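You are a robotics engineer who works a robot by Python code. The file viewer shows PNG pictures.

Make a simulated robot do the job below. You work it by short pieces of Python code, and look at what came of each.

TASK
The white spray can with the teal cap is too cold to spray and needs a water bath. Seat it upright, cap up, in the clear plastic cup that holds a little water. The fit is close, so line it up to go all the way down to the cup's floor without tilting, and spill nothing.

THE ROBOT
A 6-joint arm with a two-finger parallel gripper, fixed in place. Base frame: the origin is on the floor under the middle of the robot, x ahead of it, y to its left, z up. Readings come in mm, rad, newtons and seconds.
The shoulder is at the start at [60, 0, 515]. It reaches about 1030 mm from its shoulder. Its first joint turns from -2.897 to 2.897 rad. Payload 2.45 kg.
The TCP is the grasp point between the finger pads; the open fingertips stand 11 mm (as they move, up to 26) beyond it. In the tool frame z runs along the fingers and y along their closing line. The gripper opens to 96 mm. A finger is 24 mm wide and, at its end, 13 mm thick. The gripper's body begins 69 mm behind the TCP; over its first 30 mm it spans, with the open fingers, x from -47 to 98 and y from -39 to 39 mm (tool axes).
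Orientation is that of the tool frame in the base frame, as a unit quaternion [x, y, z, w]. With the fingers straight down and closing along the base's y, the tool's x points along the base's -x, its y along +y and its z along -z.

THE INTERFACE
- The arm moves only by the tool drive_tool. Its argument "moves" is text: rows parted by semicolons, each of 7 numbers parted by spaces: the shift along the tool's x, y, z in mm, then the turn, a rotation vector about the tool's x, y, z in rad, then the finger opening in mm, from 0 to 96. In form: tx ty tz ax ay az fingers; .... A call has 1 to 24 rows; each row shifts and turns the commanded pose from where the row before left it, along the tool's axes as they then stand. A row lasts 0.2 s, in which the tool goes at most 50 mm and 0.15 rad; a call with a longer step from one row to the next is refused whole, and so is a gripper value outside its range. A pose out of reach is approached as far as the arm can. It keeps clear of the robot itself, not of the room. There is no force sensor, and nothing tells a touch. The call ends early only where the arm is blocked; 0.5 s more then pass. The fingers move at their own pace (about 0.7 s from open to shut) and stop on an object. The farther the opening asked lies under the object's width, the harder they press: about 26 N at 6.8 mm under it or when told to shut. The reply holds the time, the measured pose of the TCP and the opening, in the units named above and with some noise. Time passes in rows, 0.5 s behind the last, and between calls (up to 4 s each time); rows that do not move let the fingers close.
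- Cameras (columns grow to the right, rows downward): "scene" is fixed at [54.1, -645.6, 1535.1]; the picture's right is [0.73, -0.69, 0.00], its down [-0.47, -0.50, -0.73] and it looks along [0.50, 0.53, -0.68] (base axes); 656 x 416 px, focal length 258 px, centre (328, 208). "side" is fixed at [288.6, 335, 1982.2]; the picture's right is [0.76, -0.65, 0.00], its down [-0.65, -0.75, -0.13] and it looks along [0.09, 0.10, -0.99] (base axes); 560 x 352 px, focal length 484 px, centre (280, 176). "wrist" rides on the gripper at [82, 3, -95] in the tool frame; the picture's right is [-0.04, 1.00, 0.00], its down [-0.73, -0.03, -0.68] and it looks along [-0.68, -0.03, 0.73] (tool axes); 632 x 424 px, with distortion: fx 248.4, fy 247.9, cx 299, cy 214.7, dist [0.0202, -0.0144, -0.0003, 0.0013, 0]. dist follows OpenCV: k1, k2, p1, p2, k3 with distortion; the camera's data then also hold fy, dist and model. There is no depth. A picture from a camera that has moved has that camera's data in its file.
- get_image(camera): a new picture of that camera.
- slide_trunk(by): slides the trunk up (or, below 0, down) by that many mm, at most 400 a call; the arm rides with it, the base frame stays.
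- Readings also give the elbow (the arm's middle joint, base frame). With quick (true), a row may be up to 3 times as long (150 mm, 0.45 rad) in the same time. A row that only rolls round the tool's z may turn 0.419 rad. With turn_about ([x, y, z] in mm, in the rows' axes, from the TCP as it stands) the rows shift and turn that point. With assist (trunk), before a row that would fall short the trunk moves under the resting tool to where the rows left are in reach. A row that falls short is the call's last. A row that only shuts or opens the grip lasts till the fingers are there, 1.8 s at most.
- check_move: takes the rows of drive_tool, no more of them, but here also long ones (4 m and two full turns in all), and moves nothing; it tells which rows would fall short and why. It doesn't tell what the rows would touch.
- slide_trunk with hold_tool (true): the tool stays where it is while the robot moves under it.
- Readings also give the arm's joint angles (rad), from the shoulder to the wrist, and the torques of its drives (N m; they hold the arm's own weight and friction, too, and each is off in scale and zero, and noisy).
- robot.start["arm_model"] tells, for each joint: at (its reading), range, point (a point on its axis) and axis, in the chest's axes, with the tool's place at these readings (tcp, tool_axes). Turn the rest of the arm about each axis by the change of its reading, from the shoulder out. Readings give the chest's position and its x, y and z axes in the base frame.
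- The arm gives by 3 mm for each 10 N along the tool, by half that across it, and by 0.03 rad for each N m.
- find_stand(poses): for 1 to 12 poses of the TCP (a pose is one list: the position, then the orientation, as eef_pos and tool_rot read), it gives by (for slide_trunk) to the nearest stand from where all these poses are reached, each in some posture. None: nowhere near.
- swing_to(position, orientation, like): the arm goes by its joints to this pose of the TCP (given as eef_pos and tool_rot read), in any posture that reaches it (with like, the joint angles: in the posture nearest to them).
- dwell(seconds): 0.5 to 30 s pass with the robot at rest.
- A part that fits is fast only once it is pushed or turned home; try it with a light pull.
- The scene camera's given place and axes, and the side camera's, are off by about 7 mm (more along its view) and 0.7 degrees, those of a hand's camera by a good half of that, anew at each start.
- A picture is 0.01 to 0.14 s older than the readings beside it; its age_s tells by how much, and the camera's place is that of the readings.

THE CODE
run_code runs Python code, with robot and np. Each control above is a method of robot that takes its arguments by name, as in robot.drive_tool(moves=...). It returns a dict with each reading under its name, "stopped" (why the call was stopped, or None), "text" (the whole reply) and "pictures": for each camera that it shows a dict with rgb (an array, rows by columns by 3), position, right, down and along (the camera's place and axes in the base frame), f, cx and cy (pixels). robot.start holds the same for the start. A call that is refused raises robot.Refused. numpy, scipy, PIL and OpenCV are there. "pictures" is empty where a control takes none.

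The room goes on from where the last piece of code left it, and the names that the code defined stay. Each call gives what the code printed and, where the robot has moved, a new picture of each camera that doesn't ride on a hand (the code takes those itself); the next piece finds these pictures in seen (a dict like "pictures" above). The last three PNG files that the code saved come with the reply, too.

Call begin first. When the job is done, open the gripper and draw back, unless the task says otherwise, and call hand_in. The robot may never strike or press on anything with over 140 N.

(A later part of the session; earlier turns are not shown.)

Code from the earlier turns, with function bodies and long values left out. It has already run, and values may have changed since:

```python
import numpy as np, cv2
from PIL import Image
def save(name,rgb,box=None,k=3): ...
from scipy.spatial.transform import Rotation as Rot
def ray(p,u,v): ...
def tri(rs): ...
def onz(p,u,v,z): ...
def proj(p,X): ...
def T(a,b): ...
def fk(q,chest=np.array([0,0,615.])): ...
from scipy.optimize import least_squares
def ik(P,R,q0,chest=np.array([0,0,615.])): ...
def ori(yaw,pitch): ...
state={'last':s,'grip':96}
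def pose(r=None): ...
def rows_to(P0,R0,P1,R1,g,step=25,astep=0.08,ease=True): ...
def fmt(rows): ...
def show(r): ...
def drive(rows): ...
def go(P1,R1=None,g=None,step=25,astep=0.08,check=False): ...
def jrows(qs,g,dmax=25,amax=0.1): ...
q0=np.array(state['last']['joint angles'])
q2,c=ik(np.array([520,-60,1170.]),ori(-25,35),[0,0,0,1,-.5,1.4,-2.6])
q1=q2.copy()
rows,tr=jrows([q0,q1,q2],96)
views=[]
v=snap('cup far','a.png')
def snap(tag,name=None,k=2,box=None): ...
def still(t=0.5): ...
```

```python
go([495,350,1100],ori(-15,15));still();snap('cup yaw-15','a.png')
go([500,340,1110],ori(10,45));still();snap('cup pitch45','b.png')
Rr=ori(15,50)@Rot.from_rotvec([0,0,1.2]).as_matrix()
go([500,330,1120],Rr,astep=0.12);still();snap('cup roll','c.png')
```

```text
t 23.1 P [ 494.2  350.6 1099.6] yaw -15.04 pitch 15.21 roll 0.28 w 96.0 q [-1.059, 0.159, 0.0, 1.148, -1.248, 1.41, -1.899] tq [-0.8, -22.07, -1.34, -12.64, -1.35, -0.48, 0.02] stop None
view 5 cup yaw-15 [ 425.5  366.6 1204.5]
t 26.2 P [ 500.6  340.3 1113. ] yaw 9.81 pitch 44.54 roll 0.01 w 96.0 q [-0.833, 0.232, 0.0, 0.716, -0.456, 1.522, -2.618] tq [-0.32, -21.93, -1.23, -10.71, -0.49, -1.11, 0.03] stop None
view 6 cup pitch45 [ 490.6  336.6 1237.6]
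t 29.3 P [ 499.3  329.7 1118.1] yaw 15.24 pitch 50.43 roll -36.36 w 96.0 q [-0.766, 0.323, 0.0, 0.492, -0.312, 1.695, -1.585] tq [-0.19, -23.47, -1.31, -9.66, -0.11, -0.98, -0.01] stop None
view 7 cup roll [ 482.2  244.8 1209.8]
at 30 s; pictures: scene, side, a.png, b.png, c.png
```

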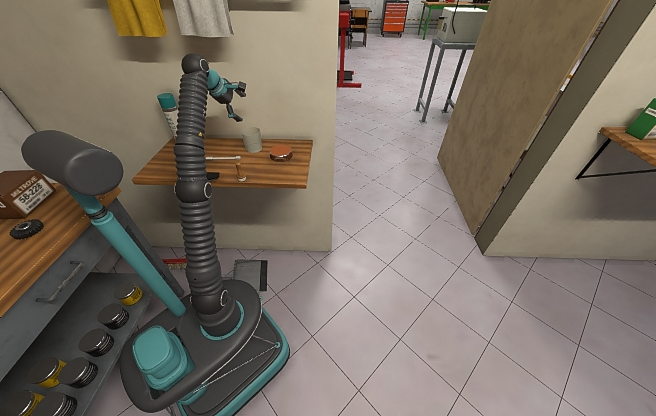

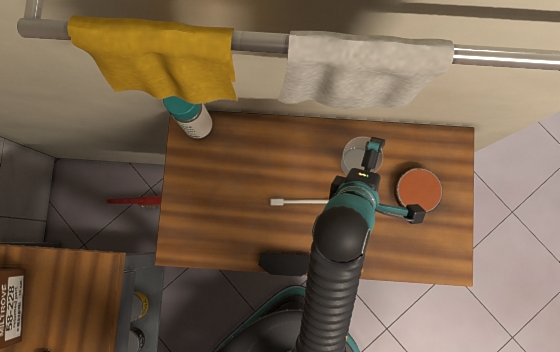

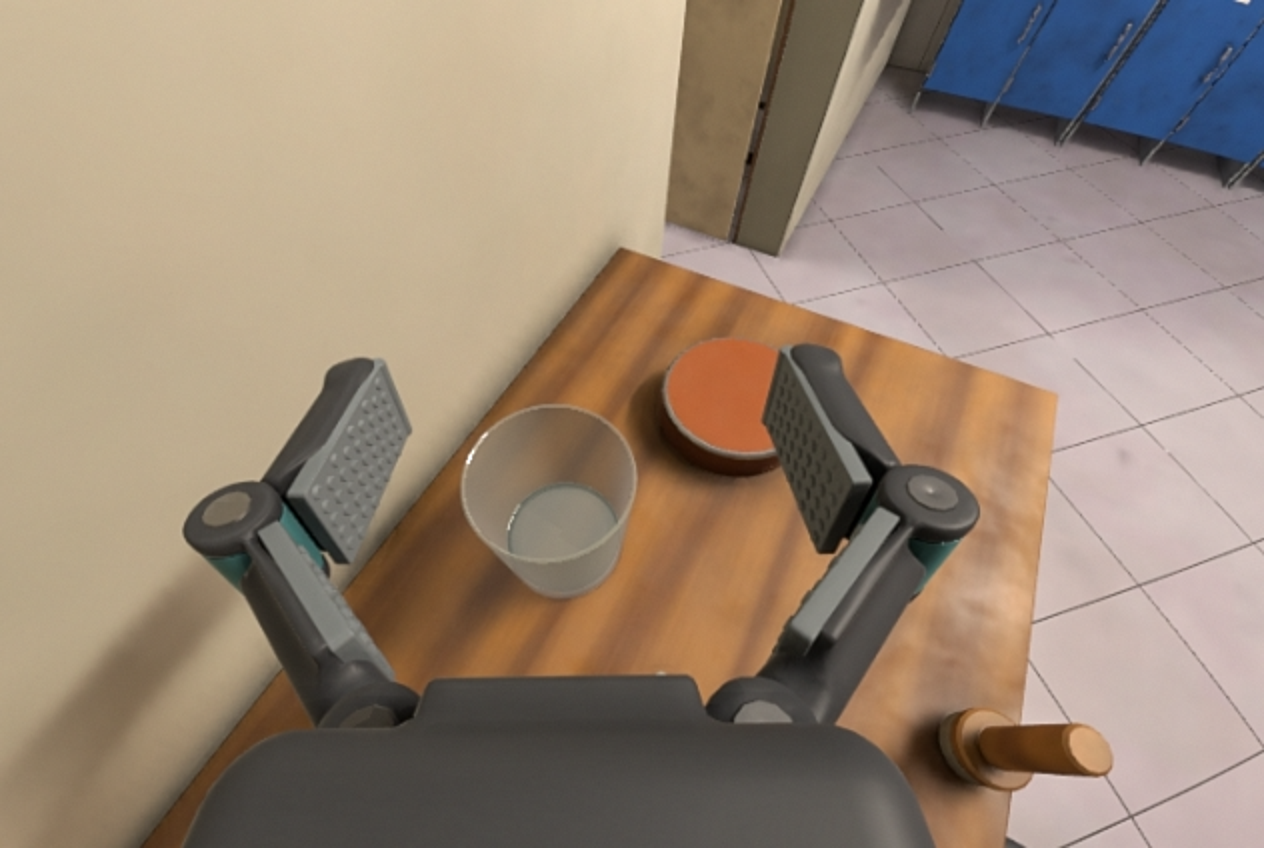

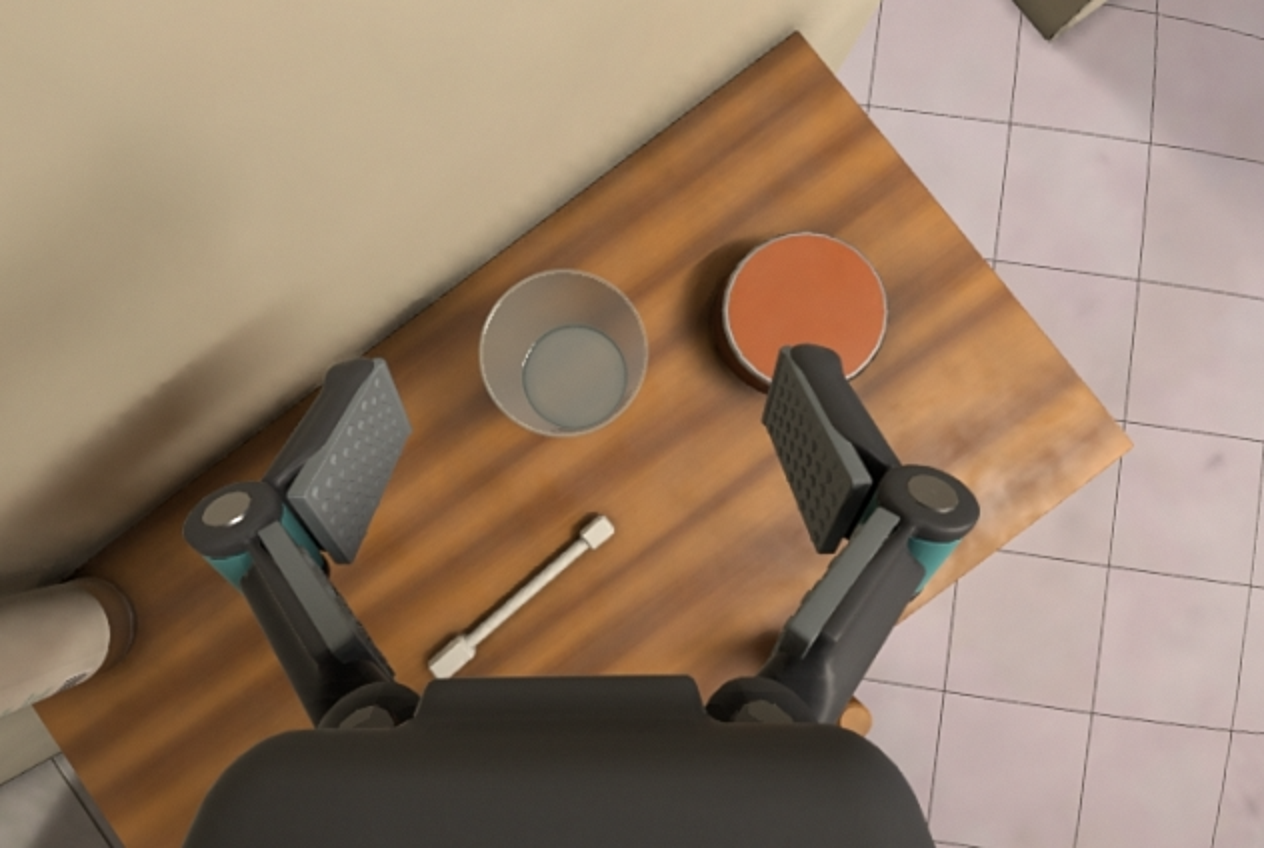

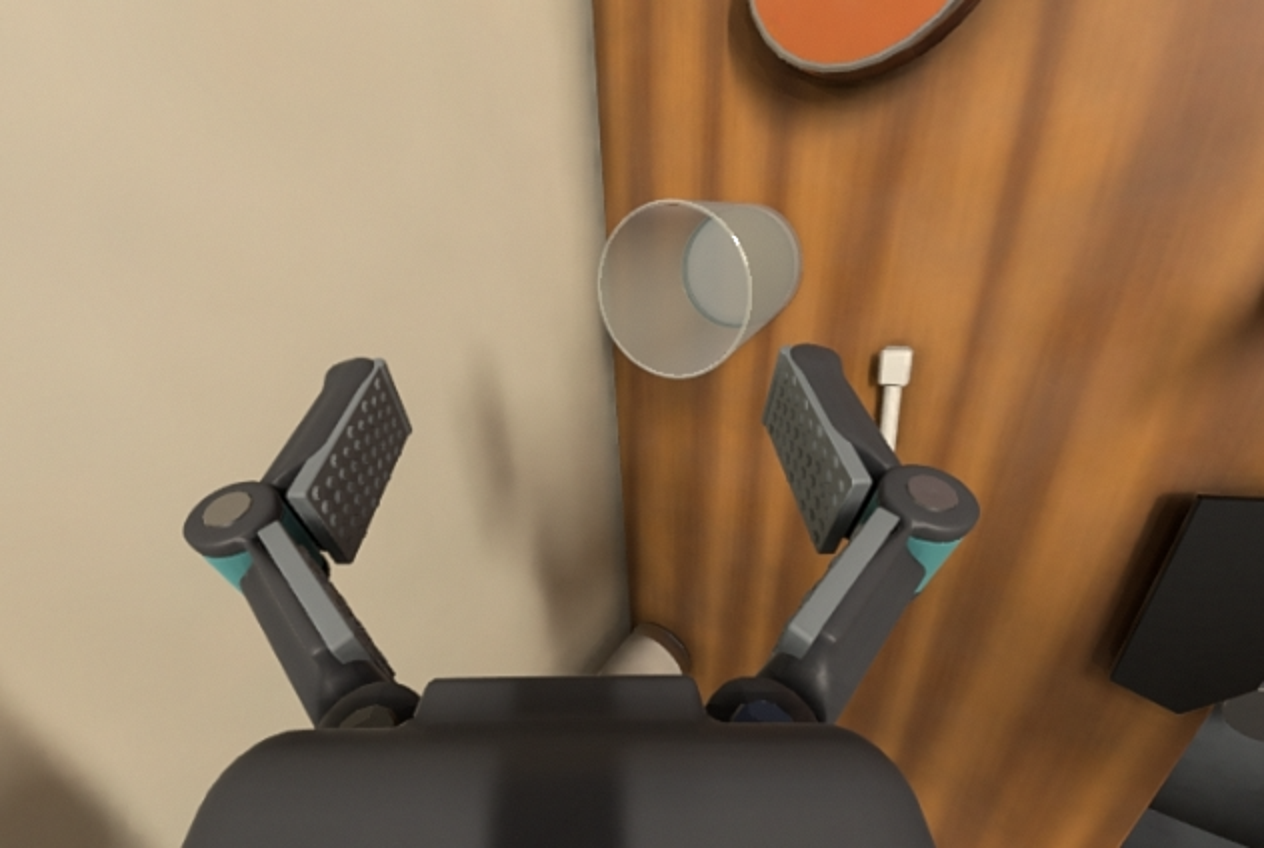

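```python
go([470,340,1130],ori(18,20),astep=0.12)
go([330,500,1130],ori(38,15));still();snap('can right','a.png')
go([230,553,1120],ori(46,10));still();snap('can front high','b.png')
go([250,574,1060],ori(46,15));still();snap('can front','c.png')
```

```text
t 33.1 P [ 469.9  339.3 1129.9] yaw 18.03 pitch 20.20 roll -0.07 w 96.0 q [-0.915, -0.089, 0.0, 1.297, -0.728, 0.925, -2.416] tq [-0.78, -13.31, -1.34, -12.66, -0.68, -1.25, 0.04] stop None
t 35.8 P [ 330.5  500.8 1130. ] yaw 37.88 pitch 14.78 roll -0.00 w 96.0 q [-1.304, -0.023, 0.0, 1.283, -0.88, 0.853, -2.281] tq [0.05, -16.35, -1.32, -12.53, -0.61, -1.21, -0.1] stop None
view 8 can right [ 276.9  456.2 1235.5]
t 38.1 P [ 230.   552.8 1119.9] yaw 45.87 pitch 9.85 roll 0.15 w 96.0 q [-1.525, -0.019, 0.0, 1.361, -1.1, 0.822, -2.066] tq [-0.06, -16.73, -1.34, -13.13, -0.75, -0.97, -0.1] stop None
view 9 can front high [ 175.7  495.1 1217.9]
t 40.1 P [ 250.8  575.4 1062.4] yaw 46.03 pitch 15.01 roll -0.19 w 96.0 q [-1.471, 0.016, 0.0, 1.429, -1.04, 0.766, -2.051] tq [-0.93, -17.93, -1.37, -13.4, -0.85, -0.87, 0.0] stop None
view 10 can front [ 204.5  521.8 1165.6]
at 41 s; pictures: scene, side, a.png, b.png, c.png
```

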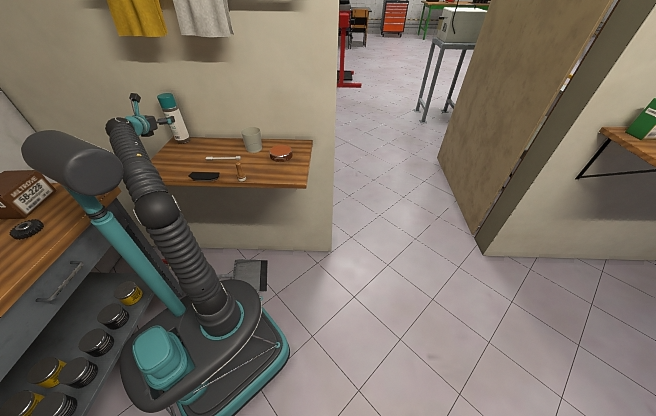

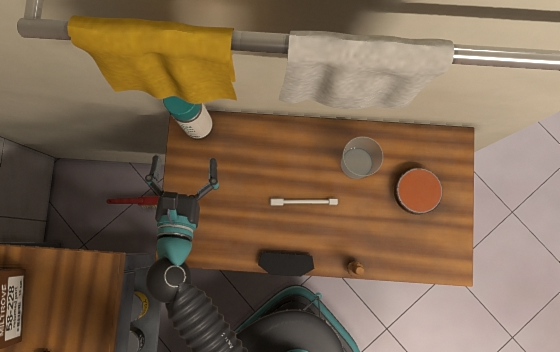

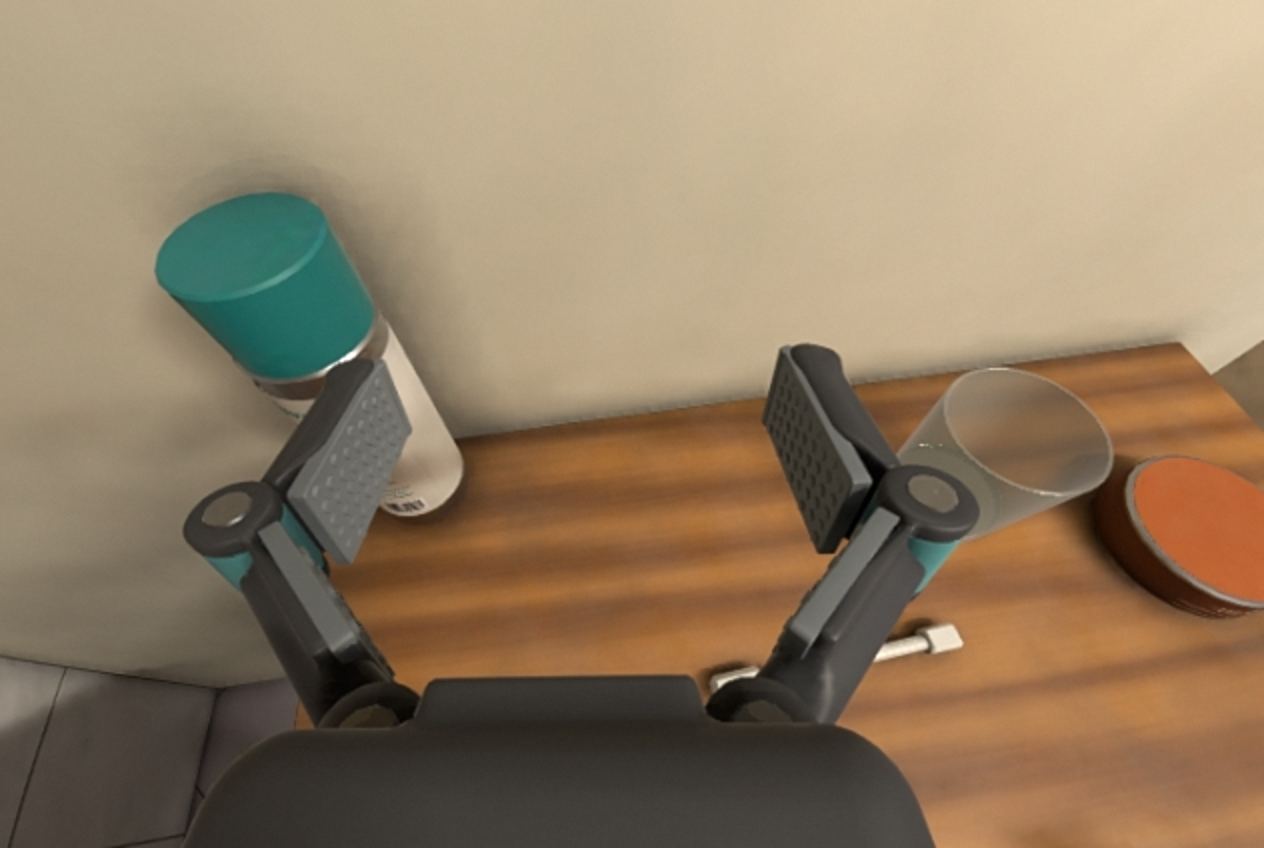

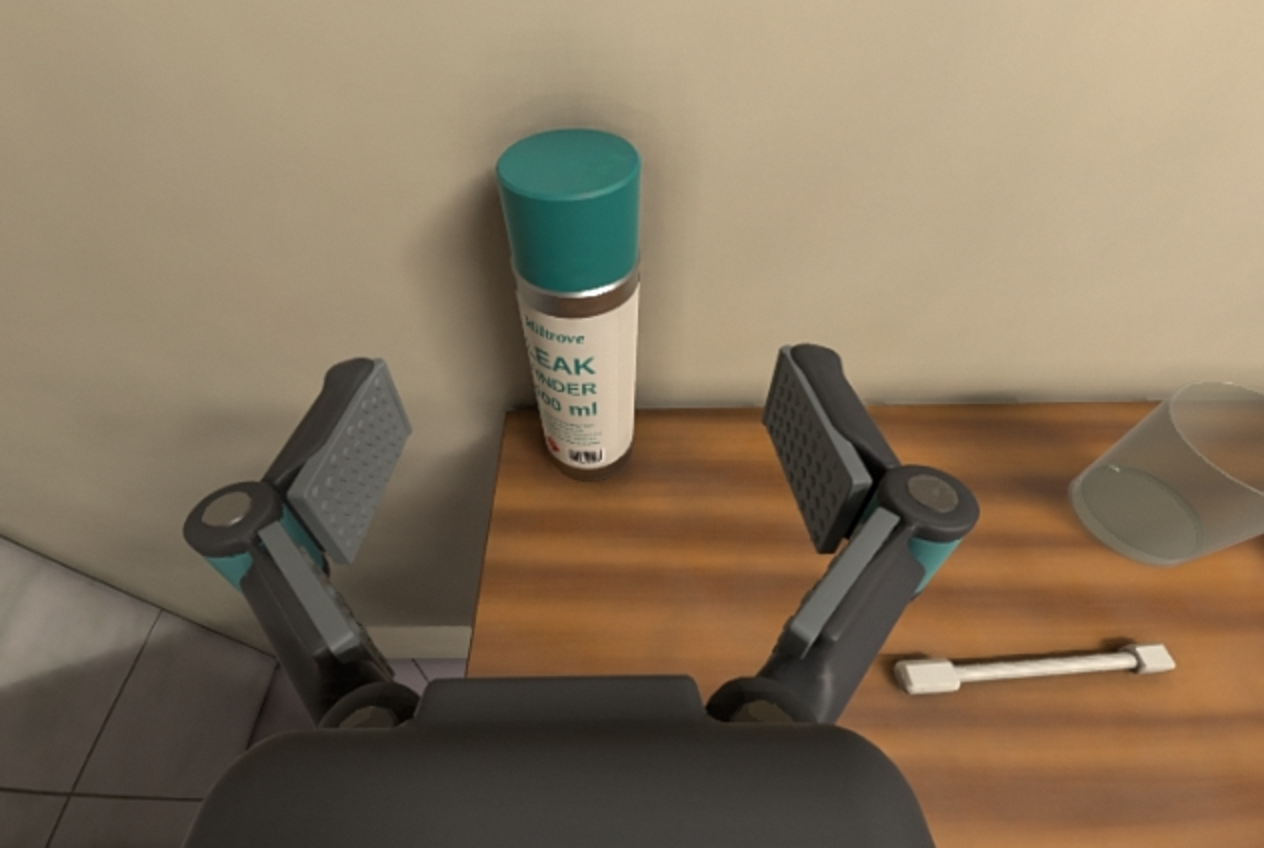

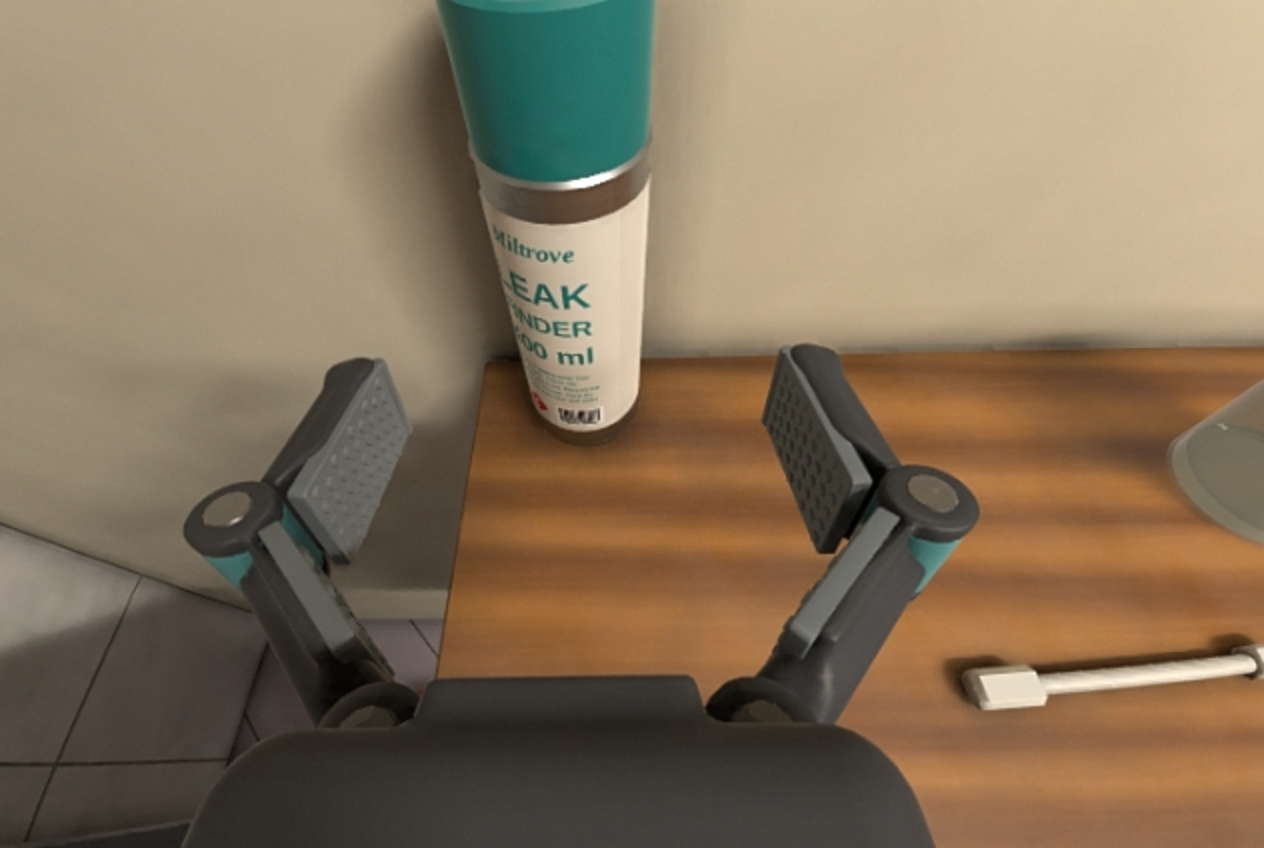

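```python
def camR(p): return np.stack([p['right'],p['down'],p['along']],1)
def adj(p,m,e=np.zeros(6)):
    R=camR(p);U,_,Vt=np.linalg.svd(R);R=U@Vt
    R2=Rot.from_rotvec(e[3:]).as_matrix()@R@Rot.from_rotvec(m[3:]).as_matrix()
    q=dict(p);q['position']=np.array(p['position'])+R@m[:3]+e[:3];q['right'],q['down'],q['along']=R2.T
    return q
def rays(p,uv):
    K=np.array([[p['f'],0,p['cx']],[0,p['fy'],p['cy']],[0,0,1]])
    xy=cv2.undistortPoints(np.array(uv,float).reshape(-1,1,2),K,np.array(p['dist']))[:,0]
    d=np.c_[xy,np.ones(len(xy))]@camR(p).T
    return d/np.linalg.norm(d,axis=1)[:,None]
def circ(c,n=180):
    a=np.linspace(0,2*np.pi,n,endpoint=False)
    return np.c_[c[0]+c[3]*np.cos(a),c[1]+c[3]*np.sin(a),np.full(n,c[2])]
def circ_res(p,c,uv):
    d=rays(p,uv);o=p['position'];X=o+d*((c[2]-o[2])/d[:,2])[:,None]
    a=np.arctan2(X[:,1]-c[1],X[:,0]-c[0])
    f=lambda a:proj(p,np.c_[c[0]+c[3]*np.cos(a),c[1]+c[3]*np.sin(a),np.full(len(a),c[2])])
    q=f(a);t=f(a+.01)-f(a-.01);t/=np.linalg.norm(t,axis=1)[:,None]
    dd=np.array(uv)-q
    return dd[:,0]*t[:,1]-dd[:,1]*t[:,0]
rim={0:[(470,354),(529,400),(447,467)],2:[(585,459),(496,548),(677,543),(588,633)],3:[(578,413),(473,512),(686,505),(580,611)],4:[(582,352),(487,432),(674,427),(580,509)],5:[(553,405),(461,490),(637,477),(543,564)],6:[(565,269),(479,353),(648,352),(563,436)],7:[(672,200),(598,283),(751,295),(680,378)],8:[(997,368),(1113,452),(1050,496),(944,408)]}
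rim={k:np.array(v)/2 for k,v in rim.items()}
pts={'BR':{0:(718,280),2:(831,333),3:(851,294),4:(836,265),5:(622,247),6:(798,31),8:(1181,342)},
'FR':{0:(1042,635),5:(1058,394),6:(1133,445)},'BL':{9:(505,411),10:(486,362)},
'door':{0:(1017,380),2:(1065,400),3:(1076,391),4:(1068,385),5:(778,256),6:(1050,41)}}
X0={'BR':[785,240,925],'FR':[536,-7,925],'BL':[293,716,925],'door':[1500,-100,0]}
cap={8:[(268,193),(156,270),(215,301),(327,226)],9:[(575,128),(497,171),(641,161),(565,199)]}
cap={k:np.array(v)/2 for k,v in cap.items()}
def bundle(rim,sig=0.5,extra=None):
    nv=len(views);names=list(pts)
    def unpack(x): return x[:6],x[6:10],x[10:14],x[14:14+3*len(names)].reshape(-1,3),x[14+3*len(names):].reshape(nv,6)
    def f(x):
        m,c,cp,X,E=unpack(x);ps=[adj(v['p'],m,E[i]) for i,v in enumerate(views)]
        r=[m[:3]/3,m[3:]/0.006,(E[:,:3]/0.6).ravel(),(E[:,3:]/0.002).ravel()]
        for k,uv in rim.items(): r.append(circ_res(ps[k],c,uv)/sig/np.sqrt(max(1,len(uv)/12)))
        for k,uv in cap.items(): r.append(circ_res(ps[k],cp,uv)/0.7)
        for j,n in enumerate(names):
            for k,uv in pts[n].items(): r.append((proj(ps[k],X[j])[0]-np.array(uv)/2)/0.6)
        return np.concatenate(r)
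    x0=np.r_[np.zeros(6),528,352,1011,40,317,643,1139,28,np.ravel([X0[n] for n in names]),np.zeros(nv*6)]
    o=least_squares(f,x0,x_scale='jac',loss='soft_l1')
    sd_=np.sqrt(np.diag(np.linalg.inv(o.jac.T@o.jac)))
    m,c,cp,X,E=unpack(o.x)
    print('cost',o.cost,'n',len(o.fun)-len(x0));print('mount',m[:3],np.degrees(m[3:]),'+-',sd_[:3],np.degrees(sd_[3:6]));print('rim',c,sd_[6:10]);print('cap',cp,sd_[10:14]);print(dict(zip(names,X)))
    return m,c,cp,X,E
m,c,cp,X,E=bundle(rim)
```

```text
cost 8.880194477004785 n 55
mount [ 2.96 -1.56  3.65] [-0.24  0.19  0.09] +- [1.09 1.14 1.29] [0.21 0.17 0.15]
rim [538.29 363.17 989.54  41.88] [1.04 1.04 1.22 0.23]
cap [ 326.94  667.09 1113.88   31.57] [1.69 2.75 1.82 0.45]
{'BR': array([795.64, 246.68, 900.49]), 'FR': array([544.86,  -4.97, 897.82]), 'BL': array([319.86, 781.06, 851.86]), 'door': array([1671.69, -617.14,   -0.84])}
at 41 s; pictures: none, as the robot has not moved
```

```python
from scipy.ndimage import map_coordinates,gaussian_filter,gaussian_filter1d
def samp(img,uv): return map_coordinates(img,[uv[...,1]-.5,uv[...,0]-.5],order=3,mode='nearest')
def rim_pts(p,c,n=72,w=2.5):
    q=proj(p,circ(c,n));t=np.roll(q,-1,0)-np.roll(q,1,0);t/=np.linalg.norm(t,axis=1)[:,None];nn=np.c_[t[:,1],-t[:,0]]
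    g=p['rgb'].astype(float).mean(2);ss=np.arange(-w-2,w+2.01,.1)
    pr=np.mean([samp(g,q[:,None]+nn[:,None]*ss[None,:,None]+t[:,None]*dt) for dt in(-1,0,1)],0)
    rid=pr[:,13:-13]-np.maximum(pr[:,:-26],pr[:,26:])
    i=rid.argmax(1);ok=(rid.max(1)>5)&(i>2)&(i<rid.shape[1]-3)
    return (q+nn*ss[13:-13][i][:,None])[ok]
rim2={}
for k in range(9):
    uv=rim_pts(adj(views[k]['p'],m,E[k]),c)
    if k==0: uv=uv[uv[:,0]>208]
    rim2[k]=uv;print(k,len(uv),np.std(circ_res(adj(views[k]['p'],m,E[k]),c,uv)))
pts.pop('BL')
m,c,cp,X,E=bundle(rim2,0.3)
def overlay(p,curves,box,k=5,dots=None):
    im=np.array(Image.fromarray(p['rgb']).crop(box).resize(((box[2]-box[0])*k,(box[3]-box[1])*k),Image.BICUBIC))
    cols=[(255,0,0),(0,255,0),(0,0,255),(255,255,0),(255,0,255),(0,255,255)]
    for i,cu in enumerate(curves):
        for u in (proj(p,cu)-box[:2])*k-.5:
            if np.abs(u).max()<1e4: cv2.circle(im,(int(round(u[0])),int(round(u[1]))),1,cols[i%6],-1)
    return im
ims=[]
for k in [1,3,4,5,6,7]:
    p=adj(views[k]['p'],m,E[k]);u=proj(p,[c[0],c[1],965])[0].astype(int)
    ims.append(overlay(p,[circ(c,50),circ([c[0],c[1],900,33],40)],(u[0]-65,u[1]-65,u[0]+65,u[1]+65),4))
Image.fromarray(np.vstack([np.hstack(ims[:3]),np.hstack(ims[3:])])).save('a.png')
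ims=[]
for k,box in [(8,(60,70,260,280)),(9,(220,50,360,260)),(10,(200,20,340,230))]:
    p=adj(views[k]['p'],m,E[k])
    ims.append(overlay(p,[circ(cp,50),circ([cp[0],cp[1],900,32],40),circ([cp[0],cp[1],1050,32],40)],box,3))
Image.fromarray(np.hstack(ims)).save('b.png')
```

```text
0 39 0.5345229806066961
1 72 0.1731911608216469
2 72 0.24051532139673934
3 72 0.4909536796186539
4 72 0.27473276983440514
5 72 0.6087258962253693
6 72 0.343971606037816
7 72 0.30841252846523837
8 70 0.4658949545211123
cost 24.787111485977057 n 636
mount [ 3.2  -1.85  3.24] [-0.44  0.31  0.08] +- [0.85 0.88 1.08] [0.16 0.13 0.13]
rim [537.5  361.87 990.6   40.79] [0.86 0.88 1.04 0.15]
cap [ 326.85  666.1  1113.76   31.5 ] [1.55 2.6  1.74 0.44]
{'BR': array([793.56, 245.54, 901.25]), 'FR': array([543.64,  -6.24, 898.78]), 'door': array([1673.07, -626.24,   -7.53])}
at 41 s; pictures: a.png, b.png
```

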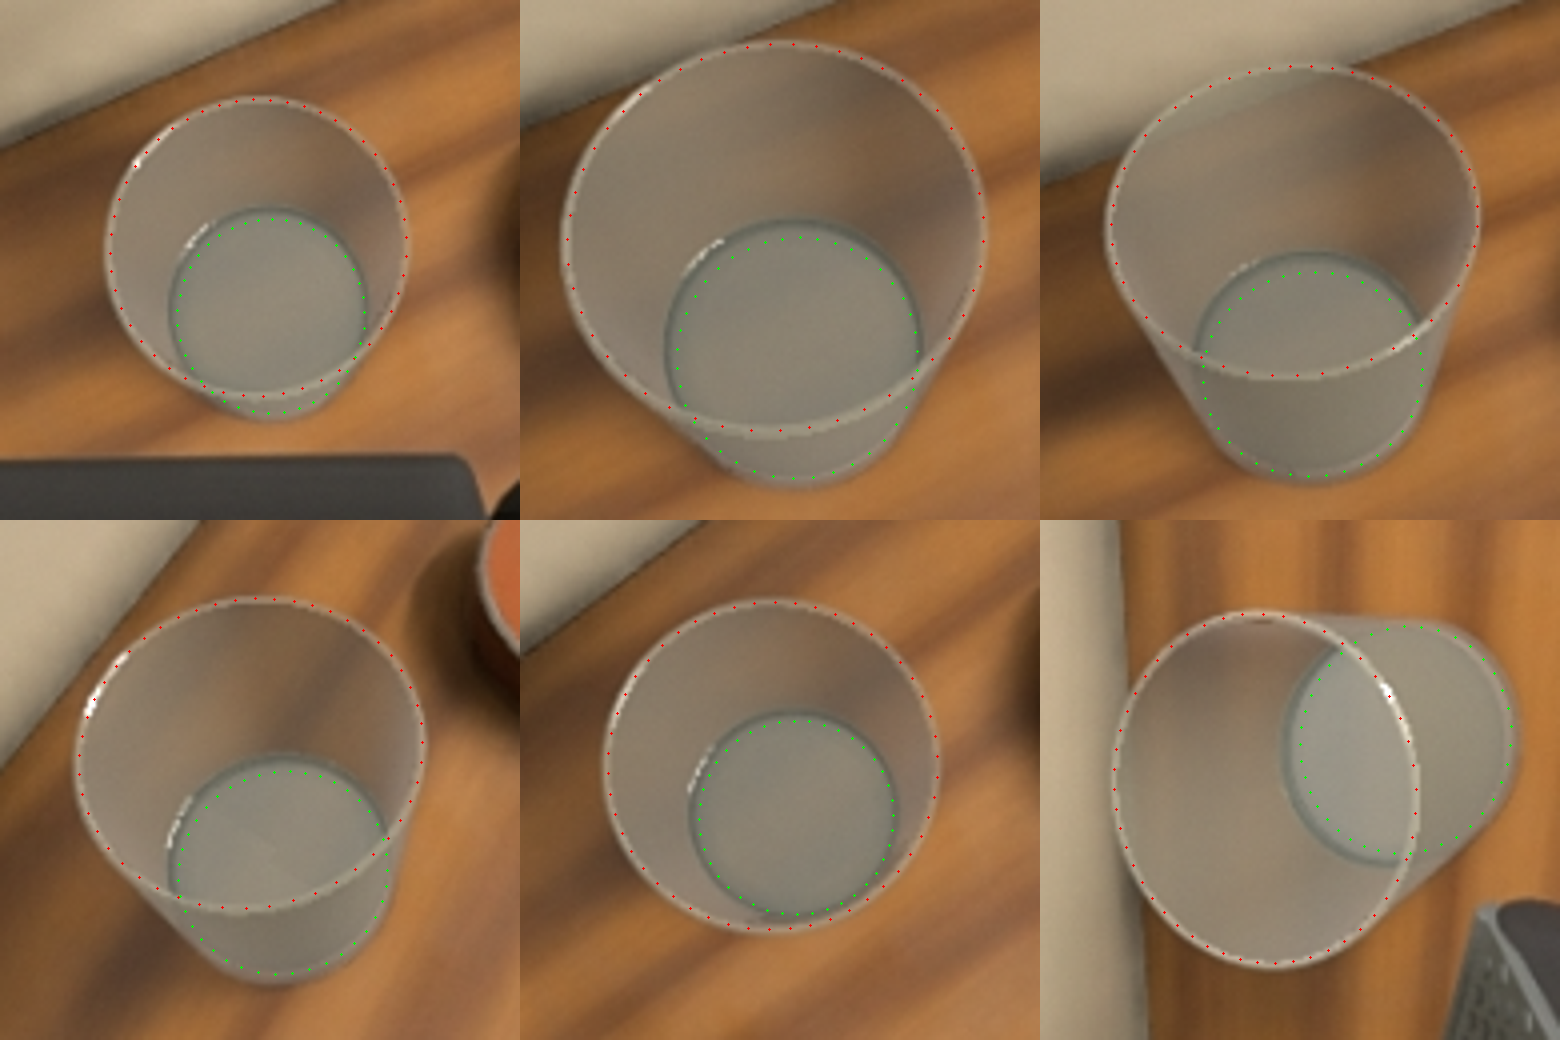

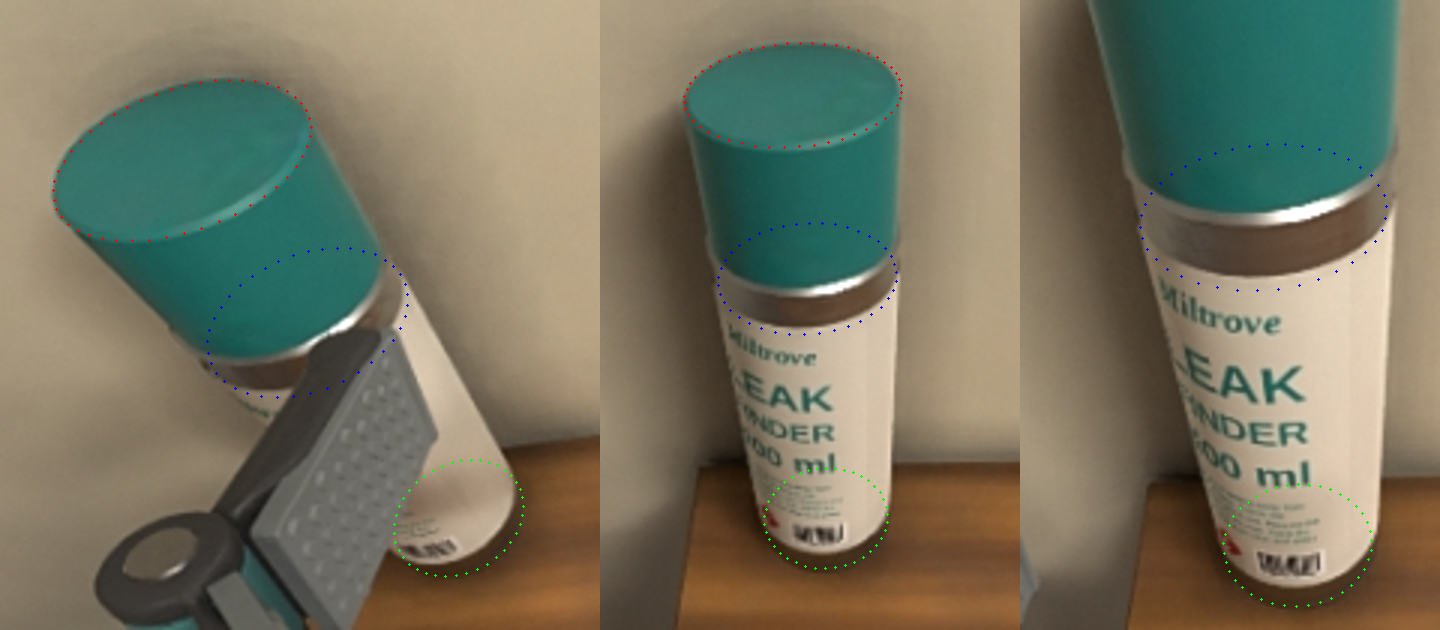

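```python
for k,uv in {9:(505,411),10:(486,362)}.items(): print('BL',onz(adj(views[k]['p'],m,E[k]),uv[0]/2,uv[1]/2,900))
d46=np.array([np.cos(np.radians(46)),np.sin(np.radians(46)),0])
canc=np.array([326.9,666,1035])
go(canc-90*d46,ori(46,15))
go(canc-55*d46,ori(46,15),step=15);still();v=snap('can near','a.png')
```

```text
BL [300.96 741.22 900.  ]
BL [302.8  739.61 900.  ]
t 41.5 P [ 263.1  601.1 1034.8] yaw 45.94 pitch 15.04 roll -0.11 w 96.0 q [-1.449, 0.07, 0.0, 1.436, -1.086, 0.717, -1.986] tq [-0.28, -20.92, -1.4, -13.87, -0.83, -0.85, 0.01] stop None
t 42.9 P [ 289.5  626.5 1033.3] yaw 46.06 pitch 15.16 roll 0.34 w 96.0 q [-1.403, 0.143, 0.0, 1.347, -1.038, 0.688, -2.053] tq [-0.55, -23.14, -1.42, -13.46, -0.77, -0.91, 0.02] stop None
view 11 can near [ 241.6  574.  1138.5]
at 43 s; pictures: scene, side, a.png
```

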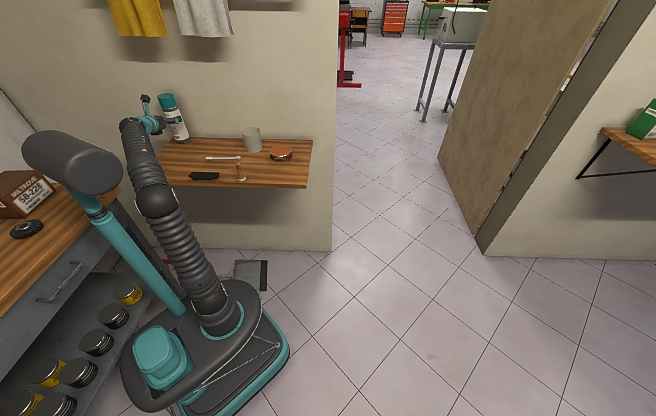

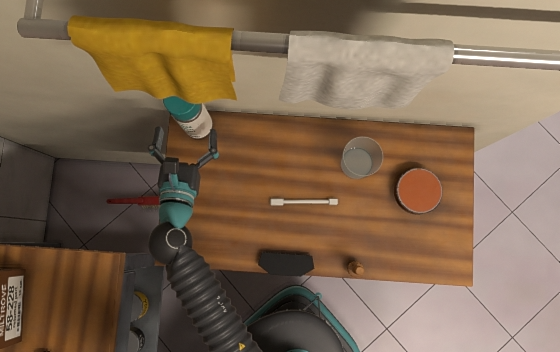

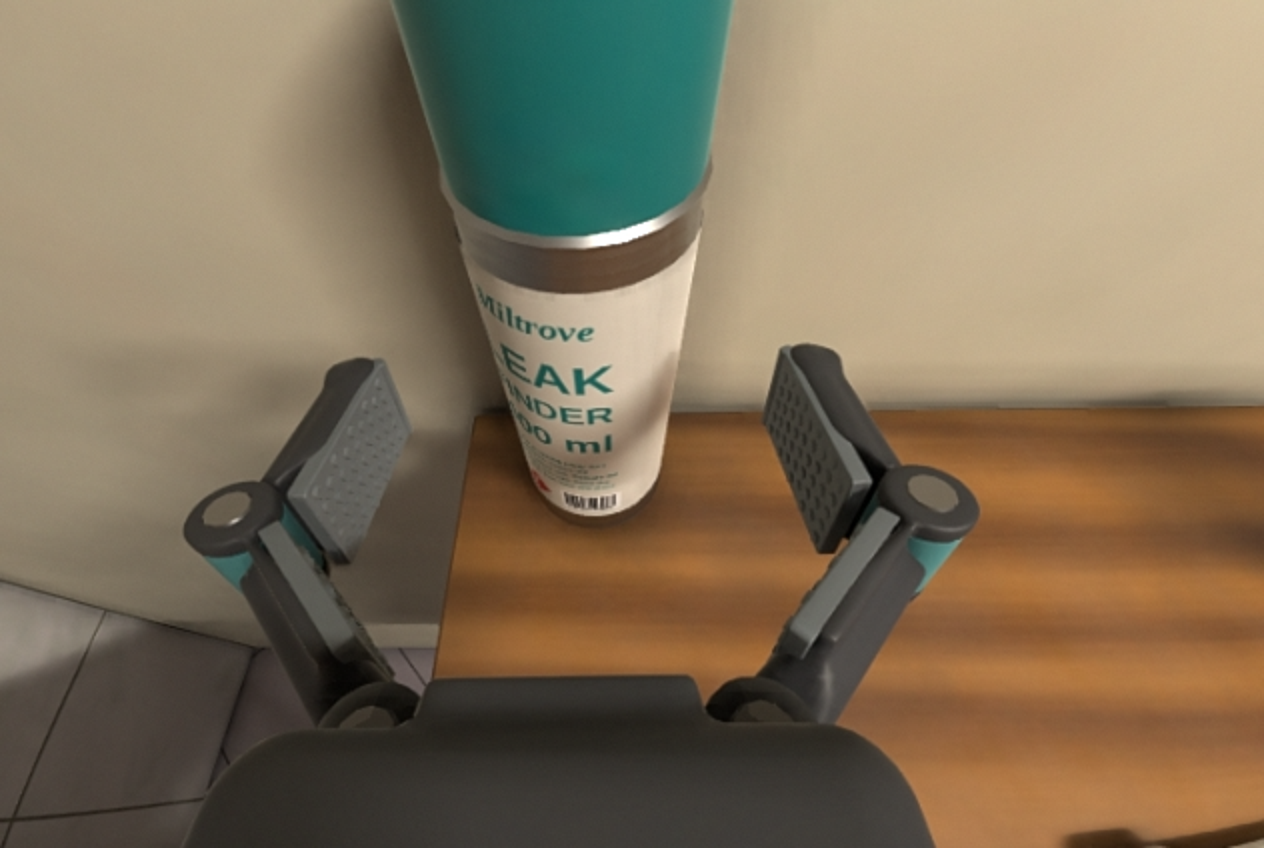

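```python
def frame(ax):
    ax=ax/np.linalg.norm(ax);e1=np.cross([0,1,0],ax);e1/=np.linalg.norm(e1);return e1,np.cross(ax,e1),ax
def ring(B,ax,r,h,a):
    e1,e2,ax=frame(ax);return B+h*ax+r*(np.cos(a)[:,None]*e1+np.sin(a)[:,None]*e2)
def facing(p,B,ax):
    e1,e2,ax=frame(ax);o=p['position']-B;return np.arctan2(o@e2,o@e1),np.hypot(o@e2,o@e1)
def sil(p,B,ax,r,hs,side):
    a0,D=facing(p,B,ax);a=a0+side*np.arccos(r/D)
    return np.vstack([ring(B,ax,r,h,np.array([a])) for h in hs])
def edge(p,q,w=4,minc=4):
    t=np.gradient(q,axis=0);t/=np.linalg.norm(t,axis=1)[:,None];nn=np.c_[t[:,1],-t[:,0]]
    ss=np.arange(-w,w+.01,.1);im=p['rgb'].astype(float)
    pr=np.stack([np.mean([samp(im[...,ch],q[:,None]+nn[:,None]*ss[None,:,None]+t[:,None]*dt) for dt in(-1,0,1)],0) for ch in range(3)],-1)
    g=np.linalg.norm(gaussian_filter1d(pr,4,axis=1,order=1),axis=2)*10
    i=g.argmax(1);ok=(g.max(1)>minc)&(i>3)&(i<len(ss)-4)&(q[:,1]>3)
    return (q+nn*ss[i][:,None])[ok]
def curve_res(q,uv):
    if len(uv)==0: return np.zeros(0)
    i=np.clip(np.linalg.norm(uv[:,None]-(q[None,:-1]+q[None,1:])/2,axis=2).argmin(1),0,len(q)-2)
    t=q[i+1]-q[i];t/=np.linalg.norm(t,axis=1)[:,None];d=uv-q[i]
    return d[:,0]*t[:,1]-d[:,1]*t[:,0]
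def can_curves(p,B,ax,r,h0,h1,n=24,ext=0):
    a0,D=facing(p,B,ax);aa=a0+np.linspace(-1,1,n)*(np.arccos(r/D)*(.8+ext))
    hs=np.linspace(h0+8-ext*40,h1-5+ext*40,n)
    return {'L':sil(p,B,ax,r,hs,-1),'R':sil(p,B,ax,r,hs,1),'top':ring(B,ax,r,h1,aa),'bot':ring(B,ax,r,h0,aa)}
Z=np.array([0,0,1.])
ps={k:adj(views[k]['p'],m,E[k] if k<len(E) else np.zeros(6)) for k in (8,9,10,11)}
x=np.array([326.9,666,33,14,153.])
for it in range(3):
    obs={}
    for k,p in ps.items():
        cu=can_curves(p,np.r_[x[:2],900],Z,*x[2:])
        for n_,C in cu.items():
            if k==8 and n_ in('L','top'): continue
            obs[k,n_]=edge(p,proj(p,C),5 if it==0 else 2.5)
    def f(x):
        out=[]
        for k,p in ps.items():
            cu=can_curves(p,np.r_[x[:2],900],Z,*x[2:],n=60,ext=.15)
            out+= [curve_res(proj(p,cu[n_]),obs[k,n_]) for n_ in cu if (k,n_) in obs]
        return np.concatenate(out)
    o=least_squares(f,x,loss='soft_l1',f_scale=.4);x=o.x;print(x,np.std(o.fun))
canfit=x.copy()
for (k,n_),uv in obs.items():
    rr=curve_res(proj(ps[k],can_curves(ps[k],np.r_[x[:2],900],Z,*x[2:],n=60,ext=.15)[n_]),uv);print(k,n_,len(uv),np.round([rr.mean(),rr.std()],2))
ims=[overlay(ps[k],list(can_curves(ps[k],np.r_[x[:2],900],Z,*x[2:]).values()),box,4) for k,box in [(9,(230,40,340,280)),(10,(220,40,340,280)),(11,(210,40,370,280))]]
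Image.fromarray(np.hstack(ims)).save('a.png')
P,R=views[11]['tool'];print('can rel tool horiz',(np.r_[x[:2],P[2]]-P)@R)
```

```text
[326.01 664.98  32.95  19.06 155.16] 0.9642983814357308
[325.98 665.    32.99  19.07 155.21] 0.5119309119615932
[325.98 665.01  32.99  19.05 155.21] 0.5120198890216715
8 R 24 [-0.02  0.06]
8 bot 24 [0.53 0.08]
9 L 24 [0.49 0.11]
9 R 24 [0.44 0.25]
9 top 24 [-0.12  0.4 ]
9 bot 24 [-0.23  0.28]
10 L 24 [-0.86  0.26]
10 R 24 [-0.79  0.35]
10 top 24 [0.02 0.72]
10 bot 24 [0.03 0.33]
11 L 24 [0.13 0.13]
11 R 24 [0.16 0.33]
11 top 24 [-0.02  0.45]
11 bot 24 [-0.1   0.14]
can rel tool horiz [13.83 -0.46 51.28]
at 43 s; pictures: a.png
```

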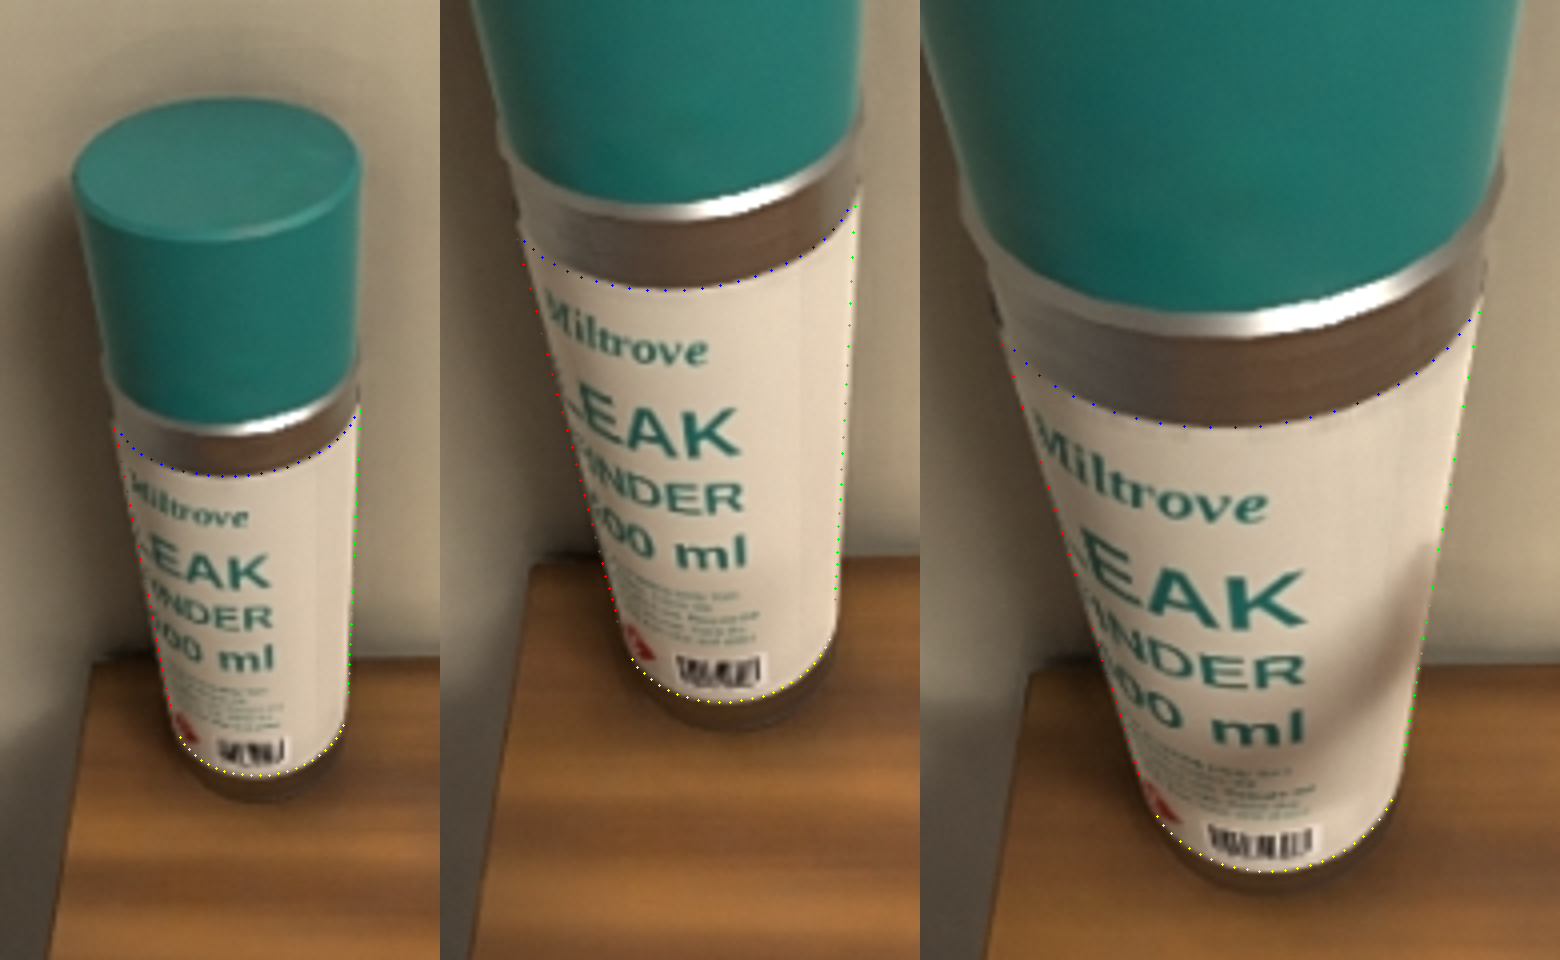

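```python
def meas(n=6):
    rs=[still(0.5) for _ in range(n)]
    Ps=np.array([r['eef_pos'] for r in rs]);Rm=Rot.from_quat([r['tool_rot'] for r in rs]).mean()
    r=dict(rs[-1]);r['eef_pos']=list(Ps.mean(0));r['tool_rot']=list(Rm.as_quat())
    r['joint torques']=np.round(np.mean([x['joint torques'] for x in rs],0),2).tolist();r['gripper_width']=round(float(np.mean([x['gripper_width'] for x in rs])),2)
    state['last']=r;print('avg',end=' ');show(r);return r
# camera in tool frame (nominal), averaged
cp_=[];cr=[]
for v in views:
    P,R=v['tool'];cp_.append(R.T@(v['p']['position']-P));cr.append(Rot.from_matrix(R.T@camR(v['p'])))
print(np.array(cp_).mean(0),np.array(cp_).std(0))
Rc=Rot.concatenate(cr).mean().as_matrix();print(np.round(Rc,4).tolist(),np.degrees((Rot.concatenate(cr)*Rot.from_matrix(Rc).inv()).as_rotvec().std(0)))
ptool=dict(views[0]['p']);ptool['position']=np.array(cp_).mean(0);ptool['right'],ptool['down'],ptool['along']=Rc.T
pt=adj(ptool,m);print('cam in tool',pt['position'])
for a,b in [((227,508),(932,491)),((411,430),(763,418)),((343,562),(824,553)),((385,362),(783,349)),((287,494),(870,483))]:
    da,db=rays(pt,np.array([a,b])/2);o=pt['position']
    # same x,z on both sides, y mirrored about 0
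    ka=da[1]/np.hypot(da[0],da[2]);kb=db[1]/np.hypot(db[0],db[2])
    L=96/(kb-ka)
    print('if 96 apart: mid y %.2f'%(o[1]+L*(ka+kb)/2),'pt',o+da*L/np.hypot(da[0],da[2]),o+db*L/np.hypot(db[0],db[2]))
meas(4)
tgt=np.array([326,665,1035.])
go(tgt-20*d46,ori(46,15),step=10);meas(4)
go(tgt,ori(46,15),step=7);meas(6);v=snap('can in fingers','a.png')
```

```text
[ 82.79   2.69 -95.44] [0.64 0.82 0.71]
[[-0.0394, -0.734, -0.678], [0.9992, -0.0295, -0.0262], [-0.0008, -0.6785, 0.7346]] [0.07 0.07 0.07]
cam in tool [ 81.82   5.86 -91.81]
if 96 apart: mid y 0.77 pt [ 28.59 -47.23 -48.64] [ 28.39  48.77 -48.89]
if 96 apart: mid y -0.36 pt [ -9.83 -48.36   8.02] [-9.61 47.64  8.22]
if 96 apart: mid y -0.51 pt [ -4.57 -48.51 -36.51] [ -4.87  47.49 -36.99]
if 96 apart: mid y 0.04 pt [ 12.92 -47.96   8.01] [12.8  48.04  7.93]
if 96 apart: mid y -0.08 pt [ 18.99 -48.08 -38.24] [ 18.43  47.92 -38.91]
avg t 45.5 P [ 289.4   626.45 1033.2 ] yaw 45.87 pitch 15.08 roll 0.40 w 96.0 q [-1.403, 0.143, 0.0, 1.349, -1.04, 0.688, -2.051] tq [-0.46, -22.98, -1.37, -13.94, -0.67, -0.83, -0.02] stop None
t 47.1 P [ 312.   650.2 1035.7] yaw 45.98 pitch 14.78 roll -0.09 w 96.0 q [-1.365, 0.216, 0.0, 1.253, -0.995, 0.663, -2.1] tq [-0.41, -25.96, -1.4, -13.6, -0.71, -1.0, 0.01] stop None
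avg t 49.1 P [ 311.9  650.  1035.8] yaw 45.72 pitch 14.53 roll -0.04 w 96.0 q [-1.365, 0.216, 0.0, 1.253, -0.997, 0.663, -2.098] tq [-0.33, -25.37, -1.34, -13.87, -0.64, -0.88, -0.03] stop None
t 50.6 P [ 326.   665.8 1034.6] yaw 46.41 pitch 15.16 roll -0.13 w 96.0 q [-1.342, 0.264, 0.0, 1.185, -0.935, 0.653, -2.164] tq [-0.8, -27.05, -1.39, -13.94, -0.65, -1.03, 0.02] stop None
avg t 53.6 P [ 325.9  665.8 1034.7] yaw 46.41 pitch 15.16 roll -0.13 w 96.0 q [-1.342, 0.264, 0.0, 1.185, -0.935, 0.653, -2.164] tq [-0.3, -26.96, -1.37, -13.82, -0.58, -1.0, -0.04] stop None
view 12 can in fingers [ 279.3  612.  1139.4]
at 54 s; pictures: scene, side, a.png
```

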